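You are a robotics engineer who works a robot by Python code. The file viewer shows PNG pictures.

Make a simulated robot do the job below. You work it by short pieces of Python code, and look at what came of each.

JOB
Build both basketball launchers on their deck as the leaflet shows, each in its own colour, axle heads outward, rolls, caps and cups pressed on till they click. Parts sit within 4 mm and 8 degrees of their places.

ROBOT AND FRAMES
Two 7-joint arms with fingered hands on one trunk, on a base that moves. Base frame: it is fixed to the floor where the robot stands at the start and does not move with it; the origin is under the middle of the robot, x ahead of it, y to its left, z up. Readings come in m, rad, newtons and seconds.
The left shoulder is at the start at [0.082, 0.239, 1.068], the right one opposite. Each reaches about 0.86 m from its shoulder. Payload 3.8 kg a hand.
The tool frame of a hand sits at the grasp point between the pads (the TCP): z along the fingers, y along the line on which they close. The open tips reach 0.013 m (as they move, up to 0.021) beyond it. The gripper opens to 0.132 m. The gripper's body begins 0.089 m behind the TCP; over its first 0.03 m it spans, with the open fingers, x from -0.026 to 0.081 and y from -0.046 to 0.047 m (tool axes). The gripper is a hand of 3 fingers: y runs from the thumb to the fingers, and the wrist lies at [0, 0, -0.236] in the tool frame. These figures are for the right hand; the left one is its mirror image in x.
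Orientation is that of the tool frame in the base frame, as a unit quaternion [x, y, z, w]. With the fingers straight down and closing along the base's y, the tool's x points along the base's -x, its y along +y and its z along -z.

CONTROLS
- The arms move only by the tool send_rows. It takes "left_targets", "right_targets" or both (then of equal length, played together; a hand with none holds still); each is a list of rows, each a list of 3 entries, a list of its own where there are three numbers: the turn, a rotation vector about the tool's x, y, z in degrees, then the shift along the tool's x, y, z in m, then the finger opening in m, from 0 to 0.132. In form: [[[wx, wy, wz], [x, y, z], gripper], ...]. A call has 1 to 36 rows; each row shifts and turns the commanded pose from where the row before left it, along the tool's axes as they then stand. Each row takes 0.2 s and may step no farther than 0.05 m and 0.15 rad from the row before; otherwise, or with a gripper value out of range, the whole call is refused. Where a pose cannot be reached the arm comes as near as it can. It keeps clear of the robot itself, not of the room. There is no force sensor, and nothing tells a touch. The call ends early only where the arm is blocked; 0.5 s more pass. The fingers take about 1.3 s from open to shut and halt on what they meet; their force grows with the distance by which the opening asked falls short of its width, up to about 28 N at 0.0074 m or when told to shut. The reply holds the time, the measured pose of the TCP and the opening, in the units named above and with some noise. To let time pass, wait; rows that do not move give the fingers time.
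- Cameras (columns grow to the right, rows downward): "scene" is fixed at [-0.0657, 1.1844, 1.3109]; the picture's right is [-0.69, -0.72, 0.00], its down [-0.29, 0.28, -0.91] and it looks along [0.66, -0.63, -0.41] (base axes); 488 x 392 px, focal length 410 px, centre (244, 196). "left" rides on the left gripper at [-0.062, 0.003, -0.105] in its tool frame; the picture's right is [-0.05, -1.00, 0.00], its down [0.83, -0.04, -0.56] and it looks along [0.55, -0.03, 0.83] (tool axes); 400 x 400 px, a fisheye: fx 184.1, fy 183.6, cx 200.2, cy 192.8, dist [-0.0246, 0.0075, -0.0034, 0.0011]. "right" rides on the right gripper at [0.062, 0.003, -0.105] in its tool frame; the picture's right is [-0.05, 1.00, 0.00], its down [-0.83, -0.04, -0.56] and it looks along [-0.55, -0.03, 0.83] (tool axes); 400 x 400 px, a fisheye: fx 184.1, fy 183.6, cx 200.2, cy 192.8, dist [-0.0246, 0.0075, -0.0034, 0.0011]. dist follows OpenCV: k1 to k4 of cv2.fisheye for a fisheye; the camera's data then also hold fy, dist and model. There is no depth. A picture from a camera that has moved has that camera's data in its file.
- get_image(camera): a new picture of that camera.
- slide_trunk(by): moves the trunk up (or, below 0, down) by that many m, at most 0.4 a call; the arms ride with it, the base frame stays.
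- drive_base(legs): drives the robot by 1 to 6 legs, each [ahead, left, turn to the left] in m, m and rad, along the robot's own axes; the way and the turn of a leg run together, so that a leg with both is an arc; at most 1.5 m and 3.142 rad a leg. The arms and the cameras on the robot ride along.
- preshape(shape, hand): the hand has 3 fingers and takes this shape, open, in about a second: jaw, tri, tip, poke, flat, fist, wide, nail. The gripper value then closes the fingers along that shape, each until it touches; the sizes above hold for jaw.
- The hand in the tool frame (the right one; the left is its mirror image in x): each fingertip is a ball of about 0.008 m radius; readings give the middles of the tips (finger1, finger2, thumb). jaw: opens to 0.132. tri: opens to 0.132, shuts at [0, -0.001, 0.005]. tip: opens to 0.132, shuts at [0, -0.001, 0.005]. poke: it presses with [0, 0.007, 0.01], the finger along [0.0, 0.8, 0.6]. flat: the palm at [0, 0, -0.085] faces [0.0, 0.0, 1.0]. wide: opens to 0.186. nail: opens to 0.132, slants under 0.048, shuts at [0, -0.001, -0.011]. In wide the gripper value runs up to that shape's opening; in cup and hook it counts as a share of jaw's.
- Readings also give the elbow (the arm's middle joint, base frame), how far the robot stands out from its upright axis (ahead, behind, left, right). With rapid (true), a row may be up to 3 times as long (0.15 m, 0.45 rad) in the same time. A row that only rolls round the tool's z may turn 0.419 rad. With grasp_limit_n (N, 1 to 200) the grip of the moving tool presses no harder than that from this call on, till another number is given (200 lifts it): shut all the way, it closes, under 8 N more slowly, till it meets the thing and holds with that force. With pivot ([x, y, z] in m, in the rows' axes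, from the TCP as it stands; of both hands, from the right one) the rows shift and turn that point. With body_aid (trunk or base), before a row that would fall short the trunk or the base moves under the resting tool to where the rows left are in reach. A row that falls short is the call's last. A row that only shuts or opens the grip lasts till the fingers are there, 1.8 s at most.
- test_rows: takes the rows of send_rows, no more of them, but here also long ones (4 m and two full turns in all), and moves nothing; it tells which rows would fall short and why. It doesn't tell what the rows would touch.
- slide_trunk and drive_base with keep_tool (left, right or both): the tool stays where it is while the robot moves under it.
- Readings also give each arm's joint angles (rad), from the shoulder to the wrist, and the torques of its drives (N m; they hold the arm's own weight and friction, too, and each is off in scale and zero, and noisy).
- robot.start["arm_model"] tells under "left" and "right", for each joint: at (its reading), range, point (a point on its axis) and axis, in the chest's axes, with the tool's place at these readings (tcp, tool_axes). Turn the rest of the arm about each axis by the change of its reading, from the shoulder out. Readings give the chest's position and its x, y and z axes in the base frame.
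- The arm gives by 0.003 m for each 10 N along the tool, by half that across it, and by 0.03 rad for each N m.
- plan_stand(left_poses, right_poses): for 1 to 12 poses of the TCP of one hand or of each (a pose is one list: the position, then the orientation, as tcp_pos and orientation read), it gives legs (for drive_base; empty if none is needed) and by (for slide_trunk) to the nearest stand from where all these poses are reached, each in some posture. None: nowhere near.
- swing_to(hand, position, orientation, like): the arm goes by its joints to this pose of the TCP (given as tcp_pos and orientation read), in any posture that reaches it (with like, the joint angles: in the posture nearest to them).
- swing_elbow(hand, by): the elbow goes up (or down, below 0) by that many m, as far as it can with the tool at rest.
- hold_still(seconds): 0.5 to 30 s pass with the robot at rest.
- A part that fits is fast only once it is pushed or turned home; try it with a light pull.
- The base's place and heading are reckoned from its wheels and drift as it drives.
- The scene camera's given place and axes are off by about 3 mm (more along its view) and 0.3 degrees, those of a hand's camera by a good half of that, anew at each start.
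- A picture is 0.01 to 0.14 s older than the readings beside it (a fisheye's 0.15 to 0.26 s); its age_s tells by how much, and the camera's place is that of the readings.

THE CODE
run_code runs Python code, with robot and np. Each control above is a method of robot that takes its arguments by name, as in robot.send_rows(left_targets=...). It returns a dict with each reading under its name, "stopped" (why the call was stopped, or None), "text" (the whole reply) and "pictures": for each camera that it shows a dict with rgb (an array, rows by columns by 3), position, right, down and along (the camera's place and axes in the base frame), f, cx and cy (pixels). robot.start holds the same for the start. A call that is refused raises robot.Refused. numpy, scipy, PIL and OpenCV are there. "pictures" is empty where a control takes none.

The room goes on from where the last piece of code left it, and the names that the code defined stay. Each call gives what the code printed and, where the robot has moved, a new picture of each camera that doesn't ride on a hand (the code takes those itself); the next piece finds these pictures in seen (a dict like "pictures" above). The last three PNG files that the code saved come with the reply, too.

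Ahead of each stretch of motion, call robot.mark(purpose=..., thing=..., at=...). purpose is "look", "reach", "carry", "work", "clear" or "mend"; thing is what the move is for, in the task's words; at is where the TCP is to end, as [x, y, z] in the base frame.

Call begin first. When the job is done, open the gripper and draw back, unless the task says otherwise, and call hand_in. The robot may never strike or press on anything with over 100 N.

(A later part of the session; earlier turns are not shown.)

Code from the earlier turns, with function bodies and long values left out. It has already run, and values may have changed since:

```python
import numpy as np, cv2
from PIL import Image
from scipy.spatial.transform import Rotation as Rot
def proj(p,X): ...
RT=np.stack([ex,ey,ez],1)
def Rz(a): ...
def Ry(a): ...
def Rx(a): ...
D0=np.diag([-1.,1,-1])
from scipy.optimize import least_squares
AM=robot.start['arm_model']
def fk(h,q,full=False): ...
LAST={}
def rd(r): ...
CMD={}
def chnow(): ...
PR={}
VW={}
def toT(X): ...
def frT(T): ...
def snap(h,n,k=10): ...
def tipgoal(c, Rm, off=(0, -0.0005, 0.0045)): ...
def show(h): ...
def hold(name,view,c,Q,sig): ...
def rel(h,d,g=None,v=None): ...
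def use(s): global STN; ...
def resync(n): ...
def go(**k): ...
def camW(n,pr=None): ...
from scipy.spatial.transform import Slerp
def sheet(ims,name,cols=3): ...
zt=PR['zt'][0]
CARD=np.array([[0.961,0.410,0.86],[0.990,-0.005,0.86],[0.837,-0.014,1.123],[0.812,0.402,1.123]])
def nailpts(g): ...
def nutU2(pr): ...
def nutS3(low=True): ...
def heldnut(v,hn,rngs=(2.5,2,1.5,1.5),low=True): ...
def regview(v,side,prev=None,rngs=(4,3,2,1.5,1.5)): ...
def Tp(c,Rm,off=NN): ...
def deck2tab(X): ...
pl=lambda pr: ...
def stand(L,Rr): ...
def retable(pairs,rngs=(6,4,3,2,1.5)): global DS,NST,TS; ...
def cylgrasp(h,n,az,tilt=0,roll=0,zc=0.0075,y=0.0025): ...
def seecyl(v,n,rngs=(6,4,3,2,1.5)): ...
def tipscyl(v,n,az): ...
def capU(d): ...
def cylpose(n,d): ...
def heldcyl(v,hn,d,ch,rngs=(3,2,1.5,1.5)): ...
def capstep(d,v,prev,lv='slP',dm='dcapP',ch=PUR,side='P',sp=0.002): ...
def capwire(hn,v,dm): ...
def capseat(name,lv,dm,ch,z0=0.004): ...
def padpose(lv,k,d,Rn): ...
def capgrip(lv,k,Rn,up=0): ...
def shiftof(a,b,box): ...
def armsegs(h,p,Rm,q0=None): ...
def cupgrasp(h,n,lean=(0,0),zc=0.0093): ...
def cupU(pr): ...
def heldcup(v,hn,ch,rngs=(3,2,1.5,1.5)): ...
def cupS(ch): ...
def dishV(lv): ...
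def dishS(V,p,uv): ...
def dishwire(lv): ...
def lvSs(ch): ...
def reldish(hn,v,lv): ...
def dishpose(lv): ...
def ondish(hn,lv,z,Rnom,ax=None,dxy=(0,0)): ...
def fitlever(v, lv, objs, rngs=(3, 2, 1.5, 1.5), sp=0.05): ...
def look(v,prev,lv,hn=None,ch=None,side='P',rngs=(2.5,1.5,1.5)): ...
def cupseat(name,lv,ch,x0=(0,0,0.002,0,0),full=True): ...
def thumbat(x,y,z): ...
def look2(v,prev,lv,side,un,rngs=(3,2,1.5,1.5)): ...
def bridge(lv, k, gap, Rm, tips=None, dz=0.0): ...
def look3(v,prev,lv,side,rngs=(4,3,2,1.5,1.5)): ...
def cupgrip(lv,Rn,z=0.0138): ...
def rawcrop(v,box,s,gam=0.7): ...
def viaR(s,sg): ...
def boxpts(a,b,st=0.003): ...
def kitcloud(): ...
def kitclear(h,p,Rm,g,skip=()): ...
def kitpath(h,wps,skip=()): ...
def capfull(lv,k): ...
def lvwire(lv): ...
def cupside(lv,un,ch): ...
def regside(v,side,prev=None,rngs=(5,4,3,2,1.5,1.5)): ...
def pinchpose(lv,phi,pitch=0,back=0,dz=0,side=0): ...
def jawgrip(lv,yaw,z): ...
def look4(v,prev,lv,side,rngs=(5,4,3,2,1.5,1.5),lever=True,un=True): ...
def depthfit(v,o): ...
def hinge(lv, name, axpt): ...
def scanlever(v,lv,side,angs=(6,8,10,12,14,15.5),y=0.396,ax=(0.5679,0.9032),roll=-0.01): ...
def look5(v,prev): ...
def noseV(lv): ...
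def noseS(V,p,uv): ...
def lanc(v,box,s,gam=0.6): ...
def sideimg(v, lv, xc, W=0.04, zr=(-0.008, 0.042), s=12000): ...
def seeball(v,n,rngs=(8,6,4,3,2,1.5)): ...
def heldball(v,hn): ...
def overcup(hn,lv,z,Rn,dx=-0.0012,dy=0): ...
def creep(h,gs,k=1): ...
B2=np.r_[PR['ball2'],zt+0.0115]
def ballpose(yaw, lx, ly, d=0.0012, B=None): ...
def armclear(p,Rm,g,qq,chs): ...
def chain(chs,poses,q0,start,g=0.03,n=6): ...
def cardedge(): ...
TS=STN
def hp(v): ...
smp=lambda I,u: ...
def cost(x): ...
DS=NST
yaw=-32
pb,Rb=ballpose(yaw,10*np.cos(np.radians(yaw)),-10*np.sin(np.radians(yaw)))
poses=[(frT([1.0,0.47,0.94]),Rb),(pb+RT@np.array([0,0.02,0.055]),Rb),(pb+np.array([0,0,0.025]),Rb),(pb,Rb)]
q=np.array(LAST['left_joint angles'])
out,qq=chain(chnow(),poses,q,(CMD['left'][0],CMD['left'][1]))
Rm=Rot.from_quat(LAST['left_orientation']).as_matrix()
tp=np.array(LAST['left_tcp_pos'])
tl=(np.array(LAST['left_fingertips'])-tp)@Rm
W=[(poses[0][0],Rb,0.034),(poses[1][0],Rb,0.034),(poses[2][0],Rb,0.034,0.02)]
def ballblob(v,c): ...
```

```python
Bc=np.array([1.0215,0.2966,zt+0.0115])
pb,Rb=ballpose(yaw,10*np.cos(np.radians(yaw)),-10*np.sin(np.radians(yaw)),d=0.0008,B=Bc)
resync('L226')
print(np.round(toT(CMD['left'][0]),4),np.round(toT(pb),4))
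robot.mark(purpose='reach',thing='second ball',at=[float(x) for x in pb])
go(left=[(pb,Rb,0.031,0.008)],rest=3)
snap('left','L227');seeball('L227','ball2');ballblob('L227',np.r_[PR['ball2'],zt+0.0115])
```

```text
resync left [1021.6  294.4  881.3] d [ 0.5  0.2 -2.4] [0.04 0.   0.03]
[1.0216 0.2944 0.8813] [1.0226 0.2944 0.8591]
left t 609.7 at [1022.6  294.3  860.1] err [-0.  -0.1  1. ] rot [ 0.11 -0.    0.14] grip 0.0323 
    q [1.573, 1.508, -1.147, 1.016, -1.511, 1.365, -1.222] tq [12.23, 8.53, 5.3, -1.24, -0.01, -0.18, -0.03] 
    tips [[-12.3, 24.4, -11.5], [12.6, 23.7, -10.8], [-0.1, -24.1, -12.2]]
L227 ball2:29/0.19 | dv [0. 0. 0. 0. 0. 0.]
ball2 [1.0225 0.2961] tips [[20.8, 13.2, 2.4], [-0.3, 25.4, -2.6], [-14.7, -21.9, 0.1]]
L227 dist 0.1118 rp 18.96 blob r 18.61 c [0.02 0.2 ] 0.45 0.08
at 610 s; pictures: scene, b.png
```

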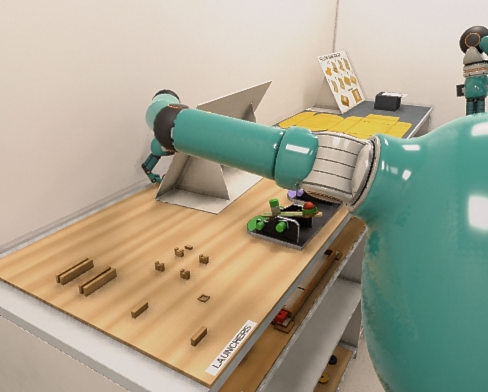

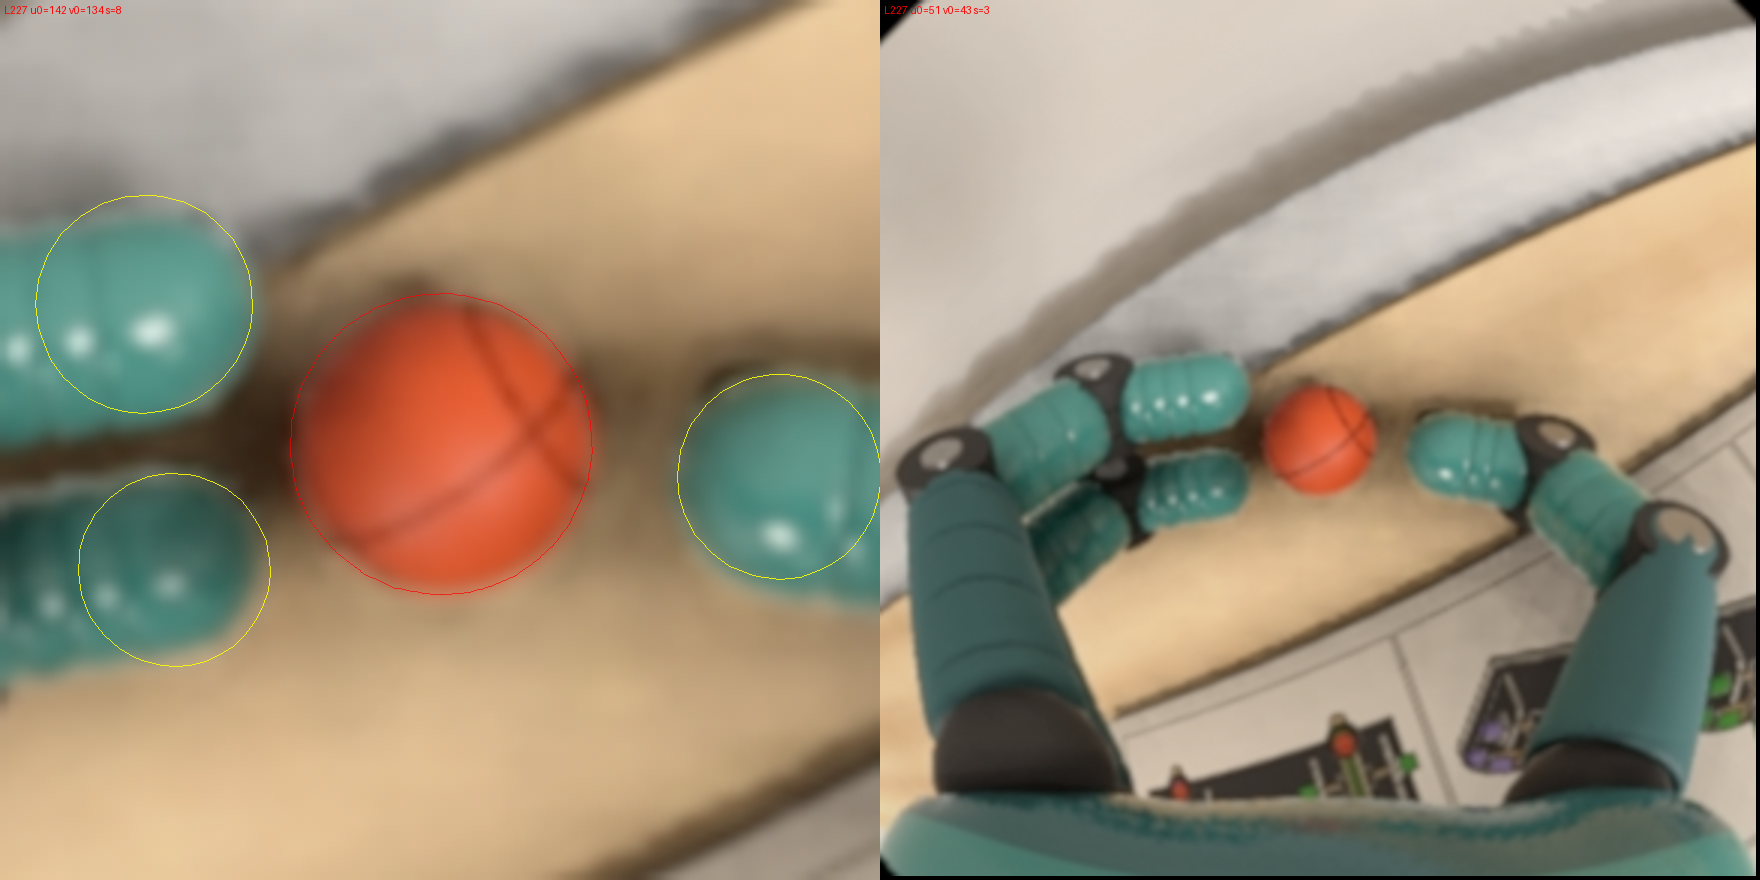

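```python
robot.mark(purpose='reach',thing='second ball',at=[float(x) for x in CMD['left'][0]+np.array([0,0,-0.0014])])
go(left=[rel('left',[0,0,-0.0014],0.028,0.004)],rest=1,grasp_limit_n=4,quiet=True)
go(grip={'left':0.012},rest=2,grasp_limit_n=4)
snap('left','L228');seeball('L228','ball2')
```

```text
left t 611.9 at [1022.8  293.2  859.1] err [ 0.2 -1.2  1.4] rot [ 0.11 -0.    0.14] grip 0.0153 
    q [1.571, 1.506, -1.147, 1.012, -1.51, 1.363, -1.223] tq [11.88, 8.79, 5.52, -0.76, -0.02, -0.16, 0.0] 
    tips [[-12.1, 15.0, -9.9], [11.8, 14.7, -11.0], [0.9, -18.3, -12.0]]
L228 ball2:20/0.20 | dv [0. 0. 0. 0. 0. 0.]
ball2 [1.0216 0.2963] tips [[17.3, 5.3, -0.0], [-3.0, 17.5, -3.1], [-11.2, -16.3, -0.8]]
at 612 s; pictures: scene, b.png
```

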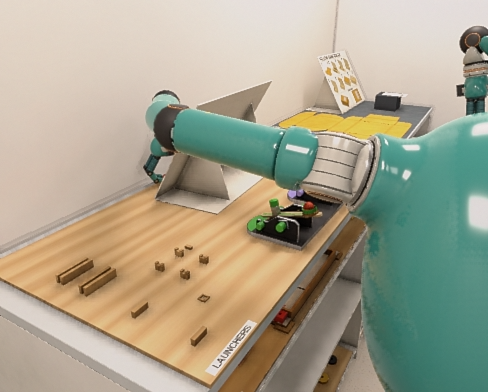

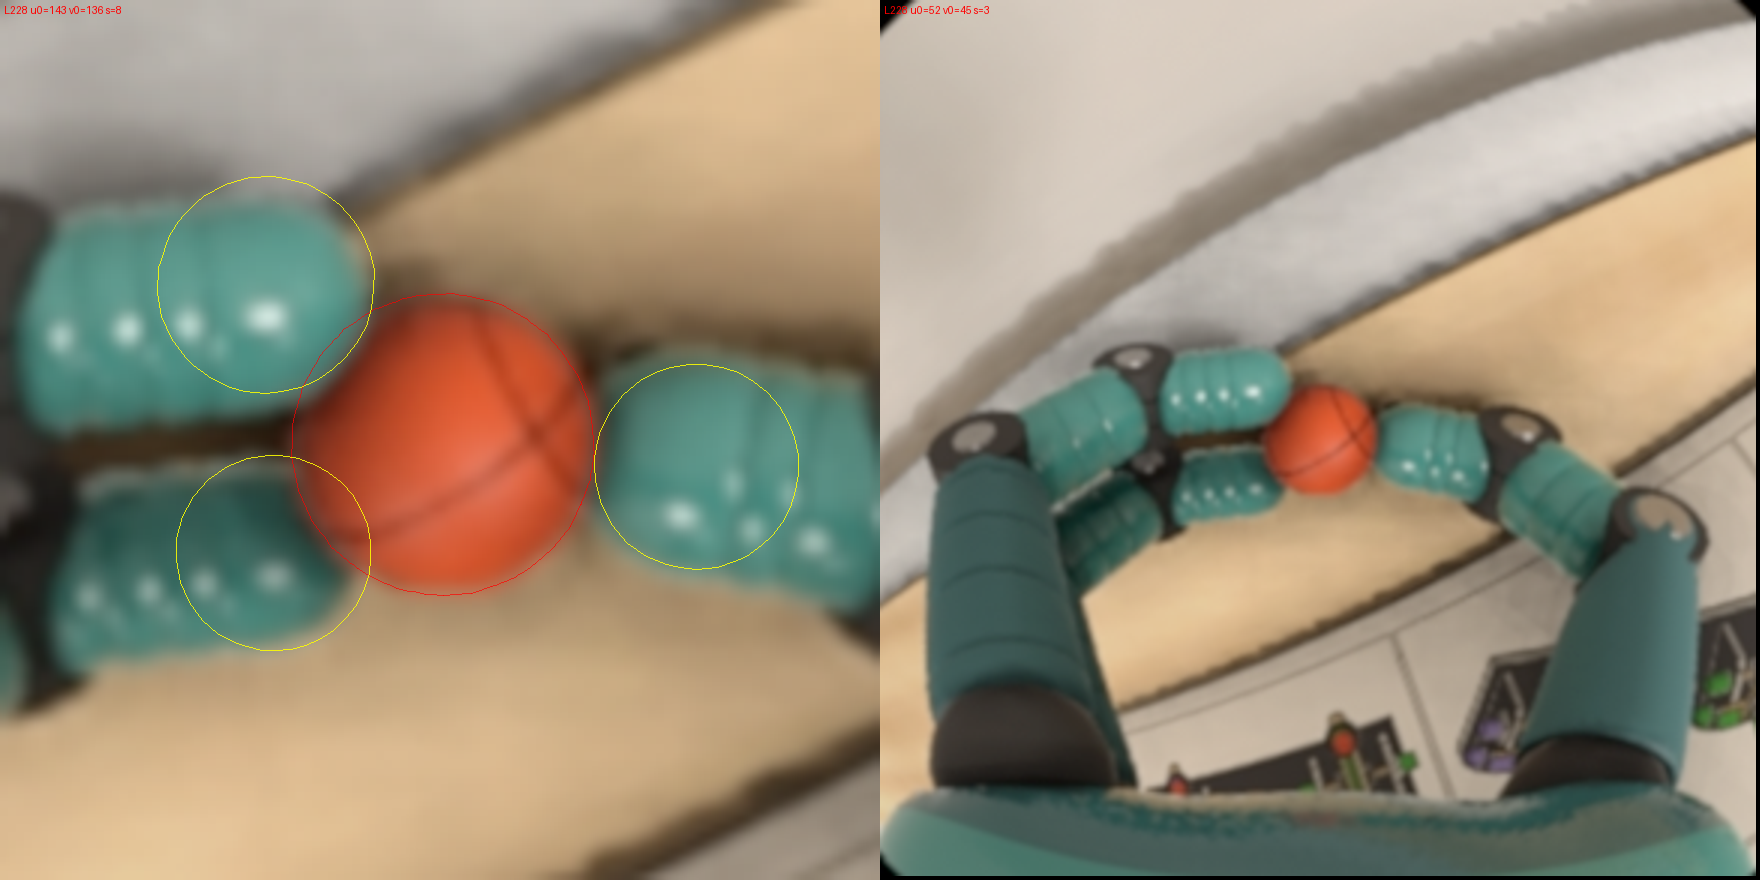

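```python
robot.mark(purpose='carry',thing='second ball',at=[float(x) for x in CMD['left'][0]+np.array([0,0,0.008])])
go(left=[rel('left',[0,0,0.008],None,0.003)],rest=2,grasp_limit_n=4)
snap('left','L229')
print([k for k in PR if k.startswith('h') and 'ball' in k.lower() or k.startswith('hb')])
```

```text
left t 613.4 at [1022.8  296.2  866.3] err [0.2 1.8 0.6] rot [ 0.11 -0.    0.14] grip 0.0153 
    q [1.585, 1.51, -1.143, 1.011, -1.515, 1.381, -1.225] tq [12.37, 8.05, 5.28, -0.94, -0.04, -0.17, 0.02] 
    tips [[-12.1, 15.0, -9.9], [11.8, 14.7, -11.0], [0.9, -18.3, -12.0]]
['hbP', 'hbG', 'hb']
at 613 s; pictures: scene
```

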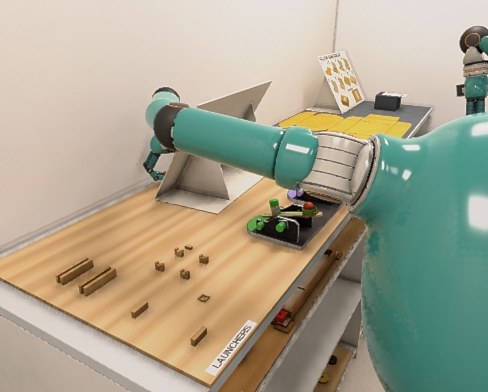

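```python
hold('hb2','L228',np.r_[PR['ball2'],zt+0.0115],np.eye(3),[0.003]*3+[1e-4]*3)
print(np.round(PR['hb2']*1000,1))
o=heldball('L229','hb2')
sheet([rawcrop('L228',(143,136,253,246),7),rawcrop('L229',(143,136,253,246),7)],'a.png',2)
use(DS);tP,QP=dishpose('slP');print(toT(tP));
cands={}
for yw in (0,10,-10,20):
  for tl_ in (0,-6,6):
    use(DS);Rm=RT@Rz(yw)@Ry(tl_)@D0@Rx(-1.0)
    pe=tipgoal(tP+QP@[0.0006,0,0.024],Rm,[0,0.0015,-0.0114]);ph=pe+np.array([0,0,0.016])
    use(TS)
    Rmid=RT@Rz(-12)@Ry(-4)@D0
    poses=[(pb+RT@np.array([0,0.02,0.055]),Rb),(frT([1.0,0.47,0.94]),Rb),(frT([0.85,0.54,0.96]),Rmid),(frT([0.66,0.42,0.99]),Rm),(frT([0.56,0.27,0.99]),Rm),(ph,Rm),(pe,Rm)]
    out,qq=chain(chnow(),poses,np.array(LAST['left_joint angles']),(CMD['left'][0],CMD['left'][1]),g=0.016)
    print(yw,tl_,[(o[0],o[1],float(o[2])) for o in out],out[-1][4],np.round(qq,2))
```

```text
[ -0.3   1.4 -12.3   0.    0.    0. ]
L229 hb2@L229:19/0.15 | dv [0. 0. 0. 0. 0. 0.]
hb2 [  0.1   1.2 -11.4] [[17.7, 5.4, 0.9], [-2.7, 17.5, -2.2], [-10.9, -16.2, 0.1]]
[0.5733 0.0162 0.9221]
0 0 [(32, 24, 0.0), (53, 59, 0.0), (37, 109, 0.0), (42, 90, 0.0), (86, 8, 0.0001), (182, 0, 0.0), (216, 25, 0.0)] [0.74, 0.37, 1.08] [ 1.75  1.02 -0.85  2.14 -1.41  1.88  0.93]
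0 -6 [(32, 24, 0.0), (53, 59, 0.0), (37, 109, 0.0), (45, 93, 0.0), (97, 176, 0.0001), (193, 85, 0.0247), (225, 77, 0.0262)] [0.71, 0.44, 1.2] [-0.8   2.57  1.57  2.08 -1.28  1.44  0.76]
0 6 [(32, 24, 0.0), (53, 59, 0.0), (37, 109, 0.0), (39, 85, 0.0), (76, 14, 0.0), (172, 2, 0.0), (209, 16, 0.0)] [0.75, 0.39, 1.08] [ 1.74  1.08 -0.85  2.11 -1.34  1.79  0.86]
10 0 [(32, 24, 0.0), (53, 59, 0.0), (37, 109, 0.0), (48, 90, 0.0), (86, 157, 0.0001), (182, 81, 0.0117), (216, 74, 0.013)] [0.71, 0.44, 1.2] [-0.82  2.57  1.57  2.02 -1.21  1.41  0.87]
10 -6 [(32, 24, 0.0), (53, 59, 0.0), (37, 109, 0.0), (51, 92, 0.0), (97, 177, 0.0), (193, 84, 0.0269), (225, 77, 0.0284)] [0.71, 0.44, 1.2] [-0.81  2.57  1.57  2.07 -1.27  1.44  0.92]
10 6 [(32, 24, 0.0), (53, 59, 0.0), (37, 109, 0.0), (45, 86, 0.0), (77, 13, 0.0), (172, 3, 0.0), (209, 18, 0.0)] [0.75, 0.39, 1.08] [ 1.71  1.08 -0.82  2.12 -1.36  1.79  1.03]
-10 0 [(32, 24, 0.0), (53, 59, 0.0), (37, 109, 0.0), (36, 91, 0.0), (87, 9, 0.0001), (183, 0, 0.0), (218, 23, 0.0)] [0.74, 0.38, 1.08] [ 1.77  1.03 -0.87  2.14 -1.4   1.86  0.75]
-10 -6 [(32, 24, 0.0), (53, 59, 0.0), (37, 109, 0.0), (41, 94, 0.0), (98, 175, 0.0001), (194, 85, 0.0221), (227, 77, 0.0236)] [0.71, 0.44, 1.21] [-0.8   2.57  1.57  2.09 -1.29  1.43  0.6 ]
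-10 6 [(32, 24, 0.0), (53, 59, 0.0), (37, 109, 0.0), (32, 85, 0.0), (78, 14, 0.0), (174, 0, 0.0), (211, 15, 0.0)] [0.75, 0.39, 1.09] [ 1.76  1.08 -0.87  2.1  -1.33  1.79  0.68]
20 0 [(32, 24, 0.0), (53, 59, 0.0), (37, 109, 0.0), (54, 90, 0.0), (89, 157, 0.0), (184, 81, 0.0111), (218, 73, 0.0124)] [0.71, 0.44, 1.2] [-0.82  2.57  1.57  2.02 -1.21  1.41  1.04]
20 -6 [(32, 24, 0.0), (53, 59, 0.0), (37, 109, 0.0), (56, 91, 0.0), (100, 177, 0.0), (195, 84, 0.0286), (227, 76, 0.03)] [0.71, 0.44, 1.2] [-0.81  2.57  1.57  2.06 -1.25  1.45  1.08]
20 6 [(32, 24, 0.0), (53, 59, 0.0), (37, 109, 0.0), (50, 87, 0.0), (81, 137, 0.0001), (174, 116, 0.0001), (211, 103, 0.0)] [0.7, 0.45, 1.23] [-0.63  2.56  1.32  1.99 -1.05  1.25  0.92]
at 613 s; pictures: a.png
```

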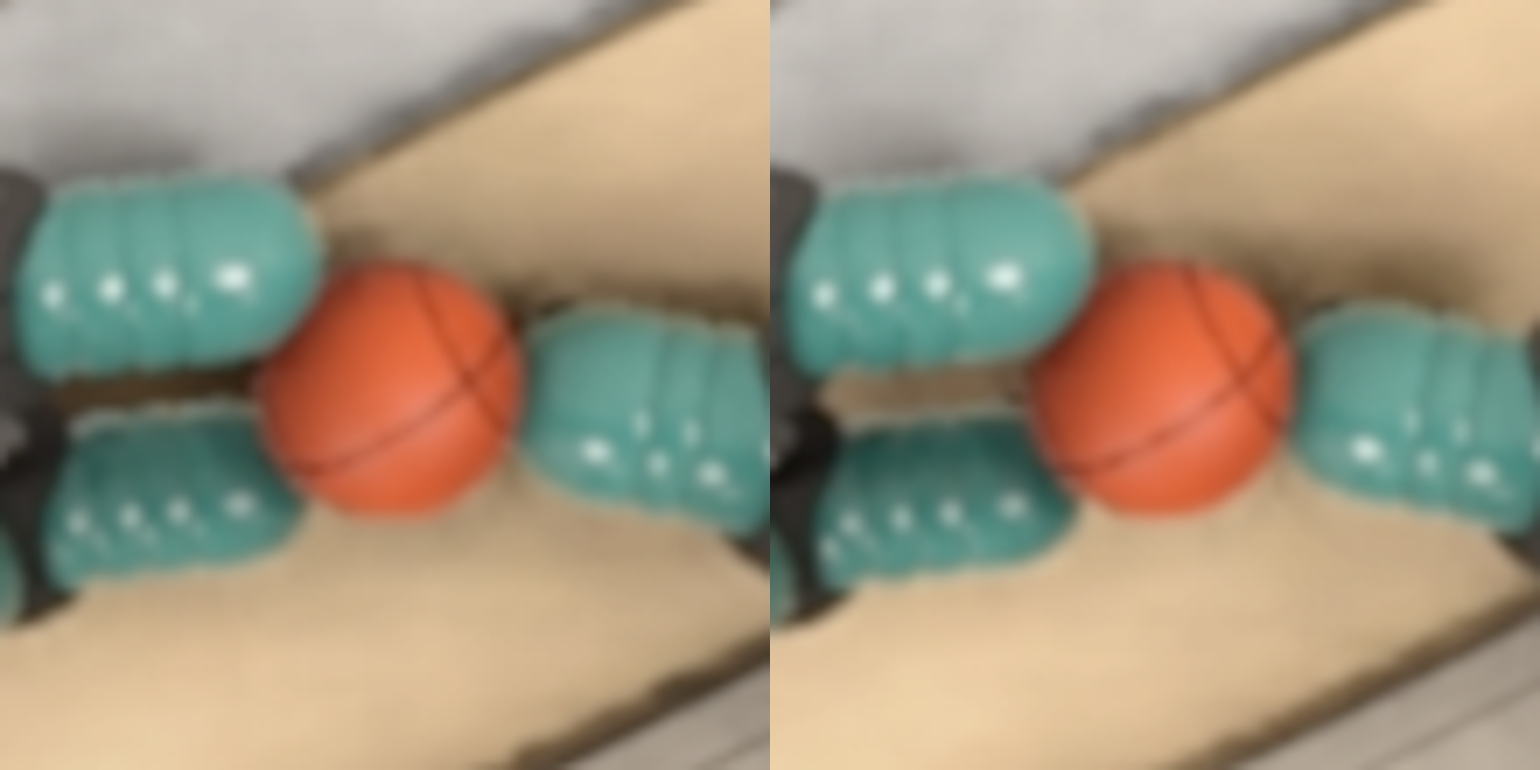

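```python
print(np.round(toT(LAST['left_elbow']),3),LAST['left_joint angles'],LAST['trunk travel left (down, up)'])
print([j['range'] for j in robot.start['arm_model']['left']['joints']] if 'joints' in robot.start['arm_model']['left'] else robot.start['arm_model']['left'].keys())
print(CARD)
```

```text
[0.774 0.525 1.105] [1.585, 1.51, -1.143, 1.011, -1.515, 1.381, -1.225] [-0.376, 0.105]
dict_keys(['at', 'range', 'point', 'axis', 'slides', 'tcp', 'tool_axes'])
[[ 0.961   0.4145  0.86  ]
 [ 0.99   -0.005   0.86  ]
 [ 0.837  -0.014   1.123 ]
 [ 0.812   0.407   1.123 ]]
at 613 s; pictures: none, as the robot has not moved
```

```python
print(AM['left']['range'])
def ikz(P_,R_,ch,q0,ez):
    cp,cr=ch;Pc=cr.T@(P_-cp);Rc=cr.T@R_;rg=np.array(AM['left']['range']);q0=np.clip(q0,rg[:,0]+1e-3,rg[:,1]-1e-3)
    def f(q):
        p,r,pts=fk('left',q,True)
        return np.r_[(p-Pc),0.2*Rot.from_matrix(Rc.T@r).as_rotvec(),0.2*((cp+cr@pts[3])[2]-ez),0.0005*(q-q0)]
    s=least_squares(f,q0,bounds=(rg[:,0],rg[:,1]));e=f(s.x);return s.x,np.linalg.norm(e[:6])
use(DS);Rm=RT@Rz(5)@D0@Rx(-1.0);pe=tipgoal(tP+QP@[0.0006,0,0.02],Rm,[0,0.0015,-0.0114]);use(TS)
Rmid=RT@Rz(-12)@Ry(-4)@D0
poses=[(pb+RT@np.array([0,0.02,0.055]),Rb),(frT([1.0,0.47,0.94]),Rb),(frT([0.85,0.54,0.96]),Rmid),(frT([0.66,0.42,0.99]),Rm)]
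out,q4=chain(chnow(),poses,np.array(LAST['left_joint angles']),(CMD['left'][0],CMD['left'][1]),g=0.016);print(out,np.round(q4,2))
for nm,P_ in (('mid',frT([0.66,0.42,0.99])),('over',frT([0.56,0.27,0.99])),('end',pe)):
    qq=np.array([1.75,1.02,-0.85,2.14,-1.41,1.88,0.93]) if nm!='mid' else q4
    for ez in (1.04,1.08,1.12,1.16,1.2,1.24,1.28,1.32):
        qq,e=ikz(P_,Rm,chnow(),qq,ez);dh,df,el=armclear(P_,Rm,0.016,qq,chnow());print(nm,ez,round(e,4),round(df),np.round(el,2),np.round(qq,2))
```

```text
[[-1.15192, 2.96706], [-0.40143, 2.56563], [-2.56563, 2.56563], [0.03491, 2.51327], [-2.86234, 2.86234], [-2.00713, 2.00713], [-3.00197, 3.00197]]
[(32, 24, np.float64(0.0), np.float64(1.04), [0.77, 0.54, 1.12]), (53, 59, np.float64(0.0), np.float64(1.35), [0.72, 0.66, 1.18]), (37, 109, np.float64(0.0), np.float64(1.94), [0.62, 0.74, 1.24]), (45, 90, np.float64(0.0), np.float64(2.41), [0.63, 0.71, 1.26])] [ 1.34  2.4  -0.64  2.41 -0.89  1.41  0.05]
mid 1.04 0.0047 131 [0.72 0.69 1.11] [ 2.97  2.22 -1.98  2.45 -1.15  1.92  0.36]
mid 1.08 0.0024 131 [0.72 0.69 1.12] [ 2.97  2.21 -1.98  2.44 -1.14  1.91  0.36]
mid 1.12 0.0 131 [0.72 0.69 1.12] [ 2.97  2.19 -1.99  2.44 -1.14  1.91  0.37]
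mid 1.16 0.0 138 [0.7  0.7  1.16] [ 2.37  2.17 -1.45  2.45 -1.07  1.77  0.3 ]
mid 1.2 0.0 143 [0.68 0.71 1.2 ] [ 1.82  2.23 -0.97  2.43 -1.    1.62  0.21]
mid 1.24 0.0 144 [0.65 0.71 1.24] [ 1.47  2.33 -0.71  2.42 -0.93  1.48  0.11]
mid 1.28 0.0 144 [0.62 0.71 1.28] [ 1.24  2.47 -0.59  2.4  -0.84  1.34 -0.01]
mid 1.32 0.0007 144 [0.59 0.7  1.3 ] [ 1.12  2.57 -0.54  2.4  -0.78  1.25 -0.1 ]
over 1.04 0.0031 9 [0.77 0.44 1.09] [ 1.65  1.2  -0.51  2.3  -1.16  2.01  1.05]
over 1.08 0.0007 8 [0.77 0.44 1.09] [ 1.67  1.21 -0.53  2.3  -1.16  2.01  1.05]
over 1.12 0.0 9 [0.77 0.45 1.12] [ 1.77  1.29 -0.67  2.3  -1.14  1.9   1.  ]
over 1.16 0.0 36 [0.76 0.47 1.16] [ 1.95  1.4  -0.92  2.31 -1.11  1.76  0.93]
over 1.2 0.0 74 [0.75 0.49 1.2 ] [ 2.22  1.47 -1.25  2.32 -1.08  1.62  0.86]
over 1.24 0.0 115 [0.74 0.51 1.24] [ 2.56  1.48 -1.65  2.32 -1.05  1.49  0.78]
over 1.28 0.0 160 [0.71 0.52 1.28] [ 2.88  1.44 -2.05  2.31 -1.    1.35  0.7 ]
over 1.32 0.0012 173 [0.71 0.52 1.29] [ 2.97  1.41 -2.15  2.31 -0.98  1.31  0.67]
end 1.04 0.0 55 [0.74 0.36 1.04] [ 1.64  0.93 -0.7   2.14 -1.47  2.01  1.03]
end 1.08 0.0 27 [0.74 0.38 1.08] [ 1.76  1.03 -0.87  2.14 -1.41  1.86  1.01]
end 1.12 0.0 11 [0.75 0.39 1.12] [ 1.9   1.1  -1.06  2.15 -1.36  1.72  0.98]
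end 1.16 0.0 24 [0.74 0.39 1.16] [ 2.07  1.16 -1.27  2.15 -1.3   1.58  0.95]
end 1.2 0.0 55 [0.73 0.4  1.2 ] [ 2.26  1.18 -1.51  2.15 -1.24  1.44  0.91]
end 1.24 0.0 96 [0.72 0.41 1.24] [ 2.47  1.17 -1.76  2.15 -1.18  1.29  0.85]
end 1.28 0.0 142 [0.69 0.41 1.28] [ 2.67  1.12 -2.02  2.15 -1.09  1.15  0.78]
end 1.32 0.0 196 [0.66 0.41 1.32] [ 2.86  1.03 -2.27  2.14 -0.95  0.99  0.67]
at 613 s; pictures: none, as the robot has not moved
```

```python
rd(robot.hold_still(seconds=2.0));show('left')
snap('left','L230')
import cv2
def ballxy(v,c=(198,191),rp=19):
    rgb=VW[v]['p']['rgb'].astype(float);red=(rgb[...,0]-rgb[...,1])/(rgb.sum(2)+1)
    yy,xx=np.mgrid[:400,:400];d=np.hypot(xx-c[0],yy-c[1]);w=np.clip((red-0.17)/0.2,0,1)*(d<rp*1.5)
    return np.round([(w*xx).sum()/w.sum(),(w*yy).sum()/w.sum(),np.sqrt(w.sum()/np.pi)],2)
def shift(va,vb,box):
    u0,v0,u1,v1=box;A=VW[va]['p']['rgb'][...,0].astype(np.float32);B=VW[vb]['p']['rgb'][...,0].astype(np.float32)
    from scipy.ndimage import map_coordinates,gaussian_filter
    A=A-gaussian_filter(A,3);B=B-gaussian_filter(B,3)
    yy,xx=np.mgrid[v0:v1,u0:u1]
    s=least_squares(lambda d:(map_coordinates(B,[yy+d[1],xx+d[0]],order=3)*d[2]-A[yy,xx]).ravel(),[0,0,1],diff_step=None,x_scale=1,jac='3-point',method='trf') if False else None
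    best=min(((np.sum((map_coordinates(B,[yy+dy,xx+dx],order=1)-A[yy,xx])**2),dx,dy) for dx in np.arange(-3,3.01,0.1) for dy in np.arange(-4,4.01,0.1)))
    return np.round(best[1:],2)
for v in ('L228','L229','L230'): print(v,ballxy(v))
for v in ('L229','L230'): print(v,'seam',shift('L228',v,(200,182,213,198)),'f1',shift('L228',v,(156,170,182,184)),'thumb',shift('L228',v,(223,195,245,208)))
sheet([rawcrop(v,(158,151,238,231),7) for v in ('L228','L229','L230')],'a.png',3)
```

```text
left t 615.4 at [1022.8  296.1  866.2] err [0.2 1.7 0.5] rot [ 0.11 -0.    0.14] grip 0.0153 
    q [1.585, 1.51, -1.143, 1.011, -1.515, 1.381, -1.225] tq [12.26, 8.79, 5.43, -1.0, -0.02, -0.18, -0.02] 
    tips [[-12.1, 15.0, -9.9], [11.8, 14.7, -11.0], [0.9, -18.3, -12.0]]
L228 [198.67 191.29  18.19]
L229 [198.88 191.08  18.15]
L230 [198.9  191.07  18.16]
L229 seam [ 0.3 -0.3] f1 [ 0.2 -0.1] thumb [ 0.  -0.2]
L230 seam [ 0.3 -0.2] f1 [ 0.2 -0.1] thumb [ 0.  -0.2]
at 615 s; pictures: scene, a.png
```

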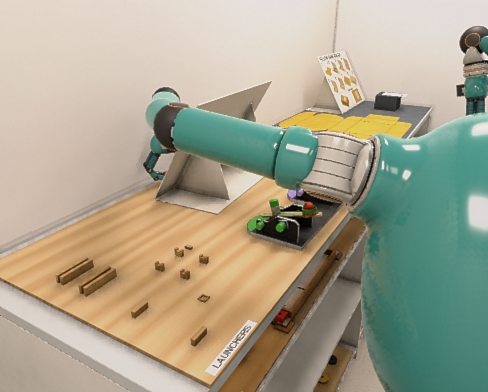

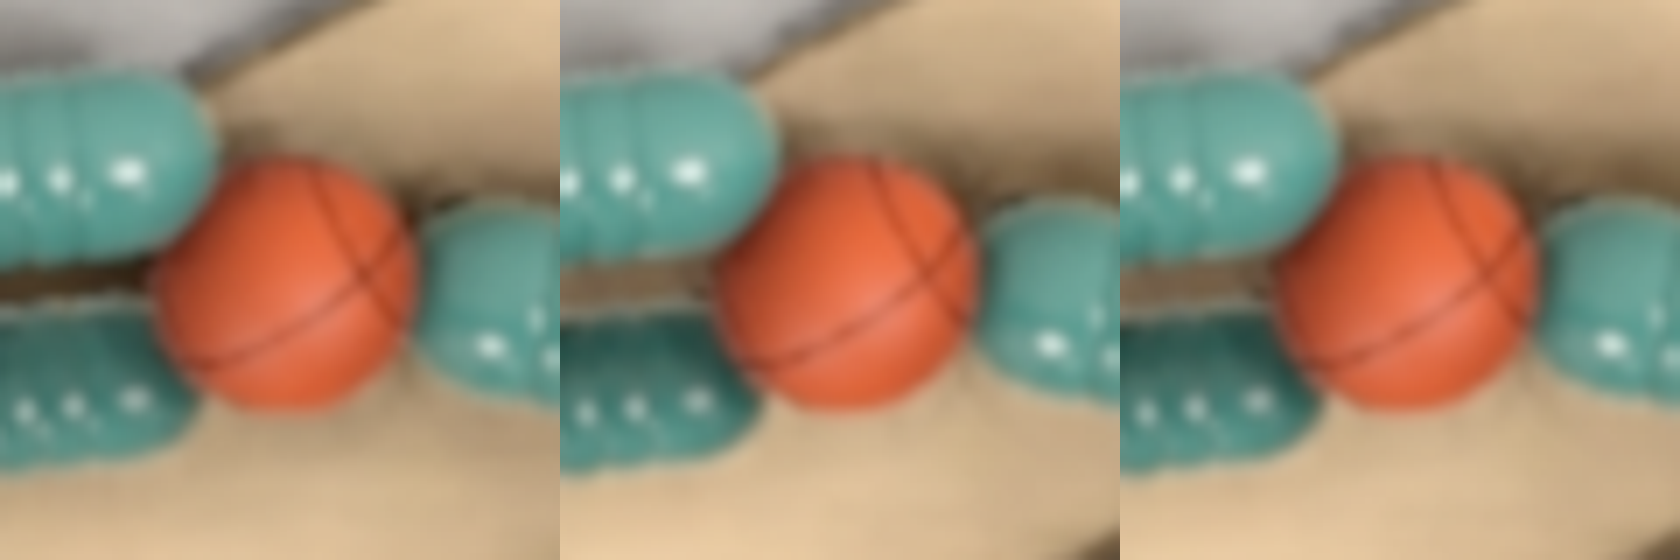

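```python
use(DS);RmP=RT@Rz(5)@D0@Rx(-1.0);use(TS)
Rmid=RT@Rz(-12)@Ry(-4)@D0
poses=[(pb+RT@np.array([-0.002,0.02,0.05]),Rb),(frT([1.0,0.47,0.93]),Rb),(frT([0.85,0.54,0.95]),Rmid),(frT([0.67,0.45,0.985]),RmP),(frT([0.63,0.37,0.985]),RmP),(frT([0.60,0.32,0.985]),RmP),(frT([0.56,0.26,0.985]),RmP)]
out,q4=chain(chnow(),poses,np.array(LAST['left_joint angles']),(CMD['left'][0],CMD['left'][1]),g=0.016)
for o in out: print(o)
W=[(p,R_,None) for p,R_ in poses[:5]]
go(left=W,test=True,v=0.035)
use(DS);kitpath('left',W);use(TS)
```

```text
(31, 24, np.float64(0.0), np.float64(1.05), [0.77, 0.54, 1.12])
(49, 57, np.float64(0.0), np.float64(1.36), [0.72, 0.66, 1.18])
(34, 105, np.float64(0.0), np.float64(1.95), [0.62, 0.74, 1.24])
(61, 92, np.float64(0.0), np.float64(2.43), [0.6, 0.73, 1.27])
(74, 140, np.float64(0.0), np.float64(2.39), [0.68, 0.66, 1.26])
(106, 164, np.float64(0.0), np.float64(2.3), [0.65, 0.6, 1.31])
(140, 199, np.float64(0.0), np.float64(2.17), [0.65, 0.52, 1.32])
23 rows: ['every row is in reach']
left [1.021 0.32  0.909] [(283.4, 'table'), (321.0, 'deck'), (338.9, 'slP')]
left [0.996 0.475 0.93 ] [(276.0, 'table'), (309.6, 'deck'), (319.2, 'slG')]
left [0.845 0.541 0.95 ] [(159.7, 'table'), (200.6, 'deck'), (213.1, 'Go')]
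left [0.667 0.447 0.985] [(76.4, 'slGcap'), (78.2, 'Go'), (99.5, 'Gi')]
left [0.629 0.366 0.985] [(55.0, 'slGcap'), (70.7, 'Gi'), (83.7, 'Go')]
at 615 s; pictures: scene
```

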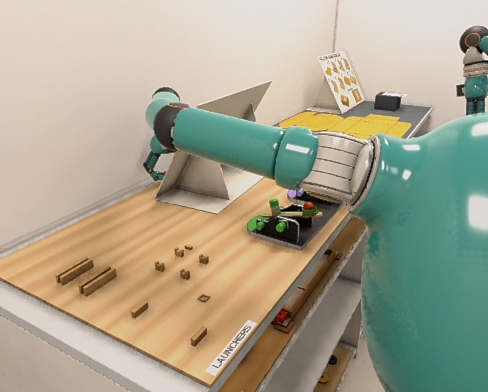

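```python
W=[(p,R_,None) for p,R_ in poses[:6]]
robot.mark(purpose='carry',thing='second ball',at=[float(x) for x in pe])
if go(left=W,test=True,v=0.035):
    go(left=W,v=0.035,rest=1,grasp_limit_n=4)
    print('elbow',np.round(toT(LAST['left_elbow']),3))
    use(DS);snap('left','L231');use(TS);print(ballxy('L231'))
    Image.fromarray(VW['L231']['p']['rgb']).resize((1000,1000),Image.BICUBIC).save('a.png')
```

```text
25 rows: ['every row is in reach']
left t 620.4 at [598.1 319.2 984.8] err [-1.9 -0.8 -0.2] rot [ 0.05  0.06 -0.2 ] grip 0.0151 
    q [1.695, 1.616, -0.651, 2.377, -1.061, 1.794, 0.771] tq [8.92, 3.87, 4.33, -2.7, -0.03, 0.01, 0.05] 
    tips [[-12.1, 15.0, -9.9], [11.8, 14.7, -11.0], [0.9, -18.3, -12.0]]
elbow [0.764 0.551 1.147]
[198.63 190.78  17.77]
at 620 s; pictures: scene, a.png
```

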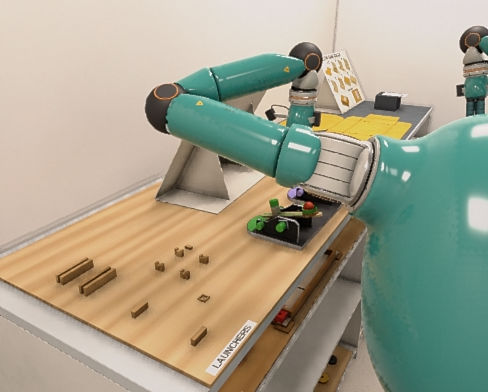

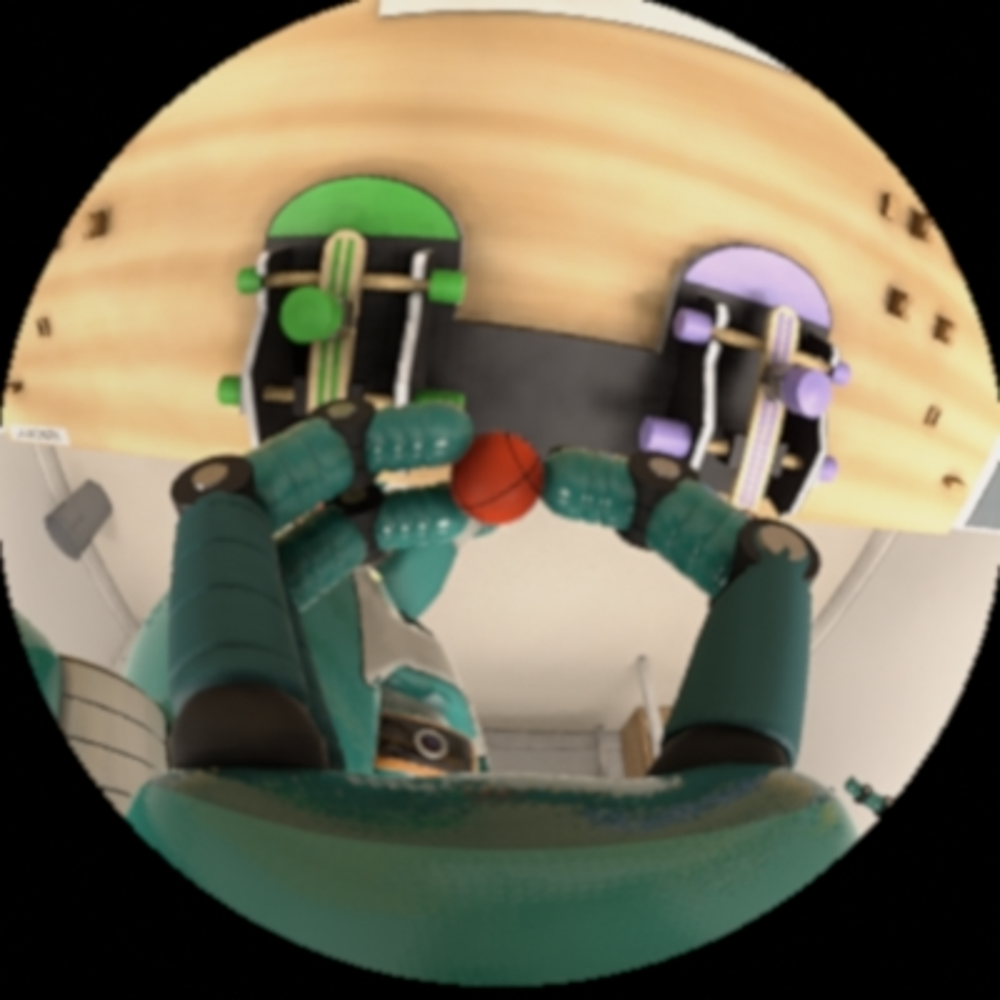

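```python
robot.mark(purpose='carry',thing='second ball',at=[float(x) for x in pe])
r=rd(robot.swing_elbow(hand='left',by=0.13));print(r['stopped'],r['text'].split('chest axes')[-1].split('\n')[1:]);show('left')
print('elbow',np.round(toT(LAST['left_elbow']),3))
use(DS);ph=tipgoal(tP+QP@[0.0006,0,0.0]+np.array([0,0,0.040]),RmP,[0,0.0015,-0.0114]);use(TS)
poses=[(frT([0.565,0.26,0.98]),RmP),(ph+np.array([0,0,0.012]),RmP),(ph,RmP),(pe,RmP)]
out,q4=chain(chnow(),poses,np.array(LAST['left_joint angles']),(CMD['left'][0],CMD['left'][1]),g=0.016)
for o in out: print(o)
use(DS);kitpath('left',[(p,R_,None) for p,R_ in poses]);use(TS)
```

```text
None []
left t 622.7 at [598.  319.4 984.9] err [-2.  -0.6 -0.1] rot [ 0.06  0.18 -0.2 ] grip 0.0151 
    q [2.93, 1.7, -2.08, 2.391, -1.054, 1.503, 0.606] tq [6.68, -5.64, 4.82, -2.63, -0.01, 0.04, 0.0] 
    tips [[-12.1, 15.0, -9.9], [11.8, 14.7, -11.0], [0.9, -18.3, -12.0]]
elbow [0.734 0.586 1.232]
(140, 137, np.float64(0.0), np.float64(2.29), [0.72, 0.51, 1.27])
(180, 150, np.float64(0.0), np.float64(2.12), [0.69, 0.42, 1.29])
(219, 153, np.float64(0.0), np.float64(2.14), [0.69, 0.42, 1.29])
(221, 145, np.float64(0.0), np.float64(2.15), [0.69, 0.41, 1.28])
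left [0.566 0.254 0.98 ] [(65.4, 'slPcup'), (67.1, 'Pi'), (71.1, 'rP')]
left [0.528 0.183 0.962] [(26.3, 'slPcup'), (38.2, 'slP'), (51.3, 'Po')]
left [0.528 0.183 0.95 ] [(14.6, 'slPcup'), (26.7, 'slP'), (40.0, 'Po')]
left [0.533 0.183 0.93 ] [(-5.2, 'slPcup'), (8.2, 'slP'), (20.0, 'Po')]
at 623 s; pictures: scene
```

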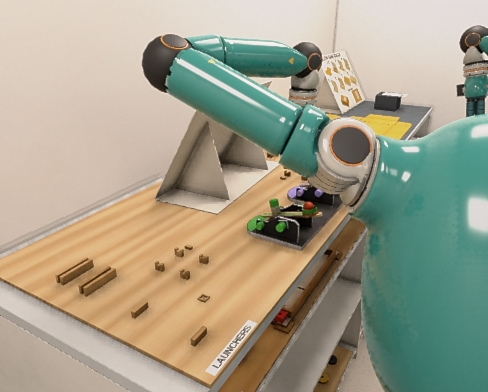

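```python
use(DS)
PR['hb2'][:3]=[0,0.0013,-0.0117]
Rn=RT@Rz(3)@D0
ph,Rh=overcup('hb2','slP',0.040,Rn,dx=-0.003);pe,_=overcup('hb2','slP',0.022,Rn,dx=0)
Rhalf=Slerp([0,1],Rot.from_matrix(np.array([CMD['left'][1],Rh])))(0.5).as_matrix()
p1=frT([0.567,0.255,0.98]);p2=ph+RT@np.array([0.003,0.012,0.012])
use(TS)
poses=[(p1,Rhalf),(p2,Rh),(ph,Rh),(pe,Rh)]
out,q4=chain(chnow(),poses,np.array(LAST['left_joint angles']),(CMD['left'][0],CMD['left'][1]),g=0.016)
for o in out: print(o)
use(DS);kitpath('left',[(p,R_,None) for p,R_ in poses])
if go(left=[(p,R_,None) for p,R_ in poses],test=True,v=0.03) and min(o[1] for o in out)>50:
    robot.mark(purpose='carry',thing='second ball',at=[float(x) for x in pe])
    go(left=[(p1,Rhalf,None)],v=0.03,rest=0,grasp_limit_n=4)
    use(TS);el=toT(LAST['left_elbow']);print('elbow',np.round(el,3))
    out,q4=chain(chnow(),poses[1:],np.array(LAST['left_joint angles']),(CMD['left'][0],CMD['left'][1]),g=0.016);print(out);use(DS)
    if el[2]>1.215:
        go(left=[(p2,Rh,None),(ph,Rh,None,0.012)],v=0.025,rest=2,grasp_limit_n=4)
        use(TS);print('elbow',np.round(toT(LAST['left_elbow']),3),armclear(CMD['left'][0],CMD['left'][1],0.016,np.array(LAST['left_joint angles']),chnow()));use(DS)
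        look4('L232',None,'slP','P',un=False)
```

```text
(137, 134, np.float64(0.0), np.float64(2.24), [0.73, 0.52, 1.26])
(164, 120, np.float64(0.0), np.float64(2.07), [0.72, 0.45, 1.26])
(191, 117, np.float64(0.0), np.float64(2.05), [0.71, 0.44, 1.26])
(192, 111, np.float64(0.0), np.float64(2.06), [0.72, 0.43, 1.26])
left [0.567 0.255 0.98 ] [(65.9, 'slPcup'), (66.9, 'Pi'), (70.3, 'slPcap')]
left [0.535 0.195 0.962] [(30.0, 'slPcup'), (43.0, 'slP'), (46.1, 'Pi')]
left [0.532 0.183 0.95 ] [(16.3, 'slPcup'), (31.4, 'slP'), (38.2, 'Po')]
left [0.53  0.183 0.932] [(-1.7, 'slPcup'), (13.6, 'slP'), (20.9, 'Po')]
10 rows: ['every row is in reach']
left t 624.0 at [566.  255.5 980.5] err [-1.   0.5  0.5] rot [ 0.2  -0.23 -0.04] grip 0.0151 
    q [2.609, 1.513, -1.808, 2.243, -0.976, 1.4, 0.606] tq [10.4, -1.53, 5.16, -2.23, 0.13, -0.11, 0.03] 
    tips [[-12.1, 15.0, -9.9], [11.8, 14.7, -11.0], [0.9, -18.3, -12.0]]
elbow [0.739 0.516 1.241]
[(164, 91, np.float64(0.0), np.float64(2.08), [0.73, 0.45, 1.24]), (191, 86, np.float64(0.0), np.float64(2.05), [0.73, 0.44, 1.23]), (192, 79, np.float64(0.0), np.float64(2.07), [0.73, 0.43, 1.23])]
left t 625.6 at [531.6 185.1 951.8] err [-0.6  2.4  1.7] rot [ 0.03  0.01 -0.22] grip 0.0151 
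    q [2.489, 1.292, -1.813, 2.056, -0.906, 1.237, 0.532] tq [12.55, 0.47, 5.54, -2.11, 0.19, -0.15, 0.05] 
    tips [[-12.1, 15.0, -9.9], [11.8, 14.7, -11.0], [0.9, -18.3, -12.0]]
elbow [0.731 0.442 1.235] (np.float64(193.4001214937778), 88.18957725257597, array([0.7297, 0.4408, 1.2352]))
L232 deck:112/0.32 dsc:7/0.42 qPi:91/0.17 qPo:99/0.15 | dv [-3.7 -0.5 -0.3 -1.4 -0.7 -5.8]
L232 slPs:70/0.16 dshP:22/0.28 kP:38/0.45 | dv [-3.7 -0.5 -0.3 -1.4 -0.7 -5.8]
slP axle pt [0.5685 0.1839 0.903 ] angles [ 0.7 15.6 -0.6] peg top [0.6155 0.1831 0.9285] dish [0.5263 0.1841 0.9226]
tips [[4.3, 17.5, 38.0], [-19.5, 15.9, 39.0], [-6.9, -16.5, 39.4]]
at 626 s; pictures: scene, a.png
```

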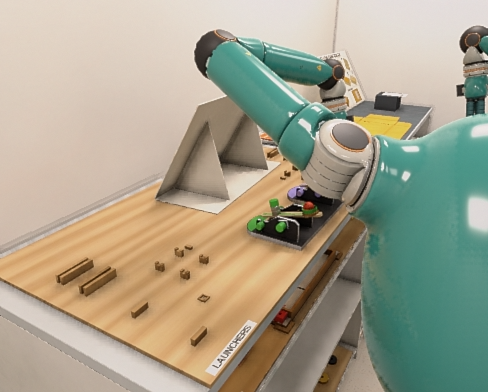

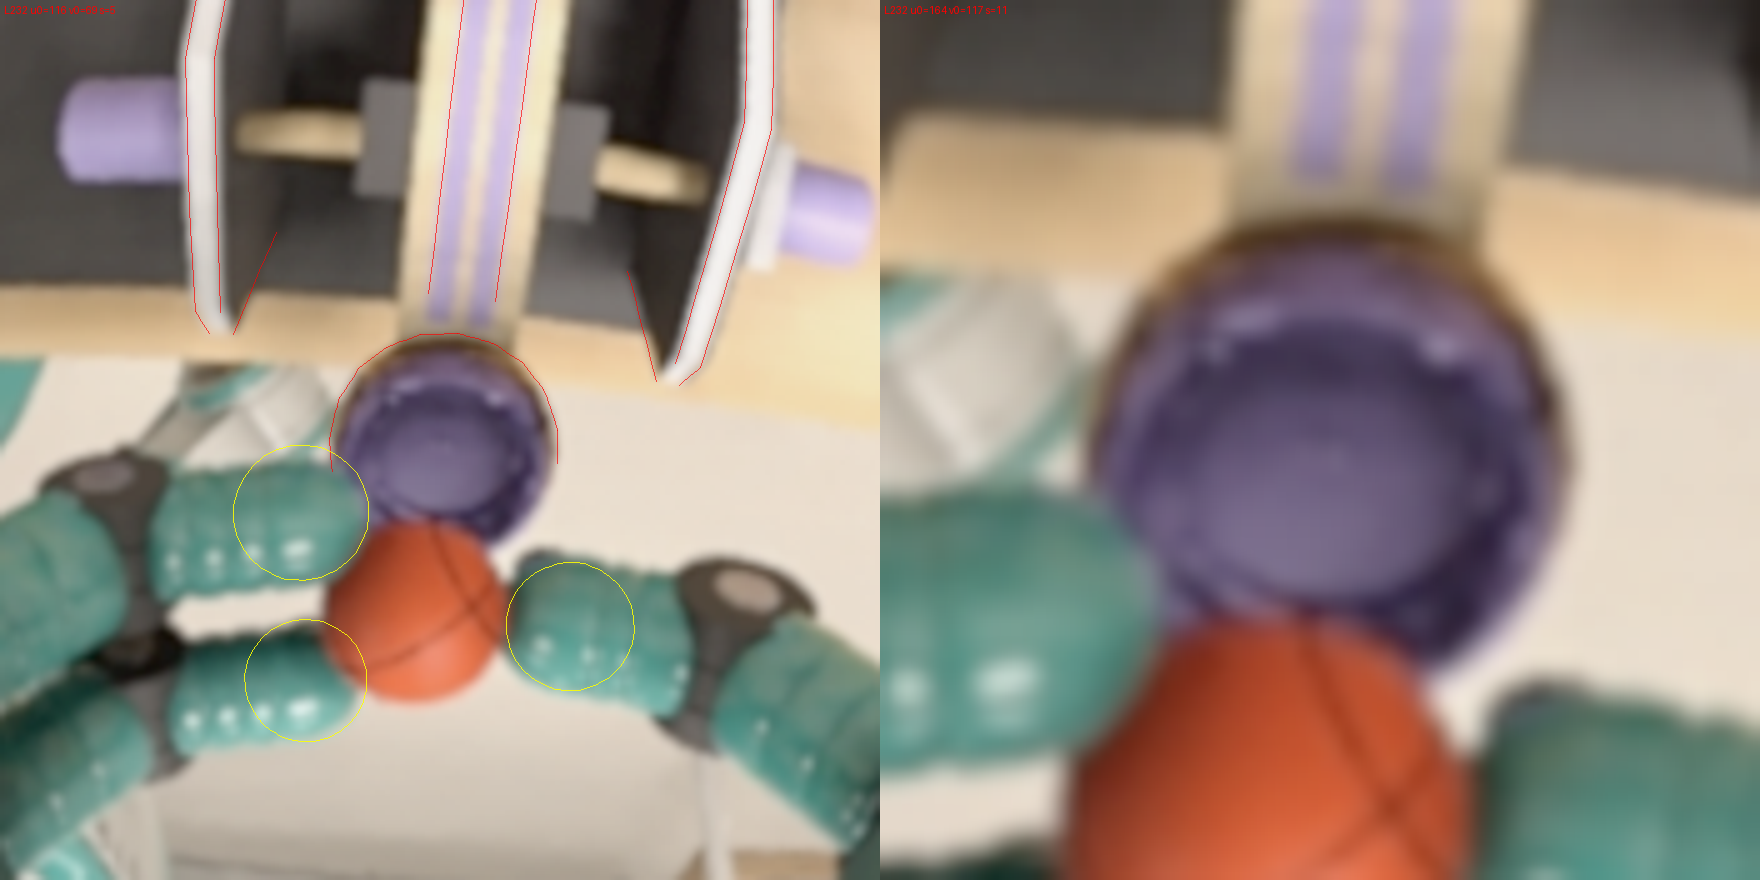

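```python
heldball('L232','hb2');resync('L232')
PR['hb2'][:3]=[0,0.0013,-0.0117]
pm,Rh=overcup('hb2','slP',0.030,Rn,dx=0.0003);pe,_=overcup('hb2','slP',0.0225,Rn,dx=0.0005)
robot.mark(purpose='carry',thing='second ball',at=[float(x) for x in pe])
go(left=[(pm,Rh,None,0.005),(pe,Rh,None,0.003)],rest=3,grasp_limit_n=4)
look4('L233','L232','slP','P',un=False)
```

```text
L232 hb2@L232:17/0.18 | dv [-3.7 -0.5 -0.3 -1.4 -0.7 -5.8]
hb2 [  0.4   1.2 -10.8] [[17.8, 5.2, 1.5], [-2.5, 17.3, -1.6], [-10.7, -16.4, 0.7]]
resync left [527.7 185.8 951.1] d [-4.5  3.1  1. ] [-0.09  0.01 -0.46]
left t 627.7 at [535.2 181.4 933.6] err [ 4.9 -1.5  0.9] rot [ 0.05 -0.28  0.35] grip 0.0151 
    q [2.454, 1.278, -1.826, 2.053, -0.939, 1.203, 0.536] tq [13.01, 0.87, 5.41, -2.15, 0.25, -0.1, 0.0] 
    tips [[-12.1, 15.0, -9.9], [11.8, 14.7, -11.0], [0.9, -18.3, -12.0]]
L233 deck:106/0.34 dsc:5/0.47 qPi:105/0.17 qPo:108/0.20 | dv [-4.7 -0.4 -0.3 -2.9 -0.3 -5.4]
L233 slPs:75/0.19 dshP:18/0.33 kP:46/0.27 | dv [-4.7 -0.4 -0.3 -2.9 -0.3 -5.4]
slP axle pt [0.5685 0.1839 0.9032] angles [ 0.5 15.5 -0.6] peg top [0.6155 0.1832 0.9288] dish [0.5263 0.1842 0.9227]
tips [[11.3, 13.3, 21.5], [-12.6, 11.5, 22.6], [0.4, -20.8, 23.0]]
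at 628 s; pictures: scene, a.png
```

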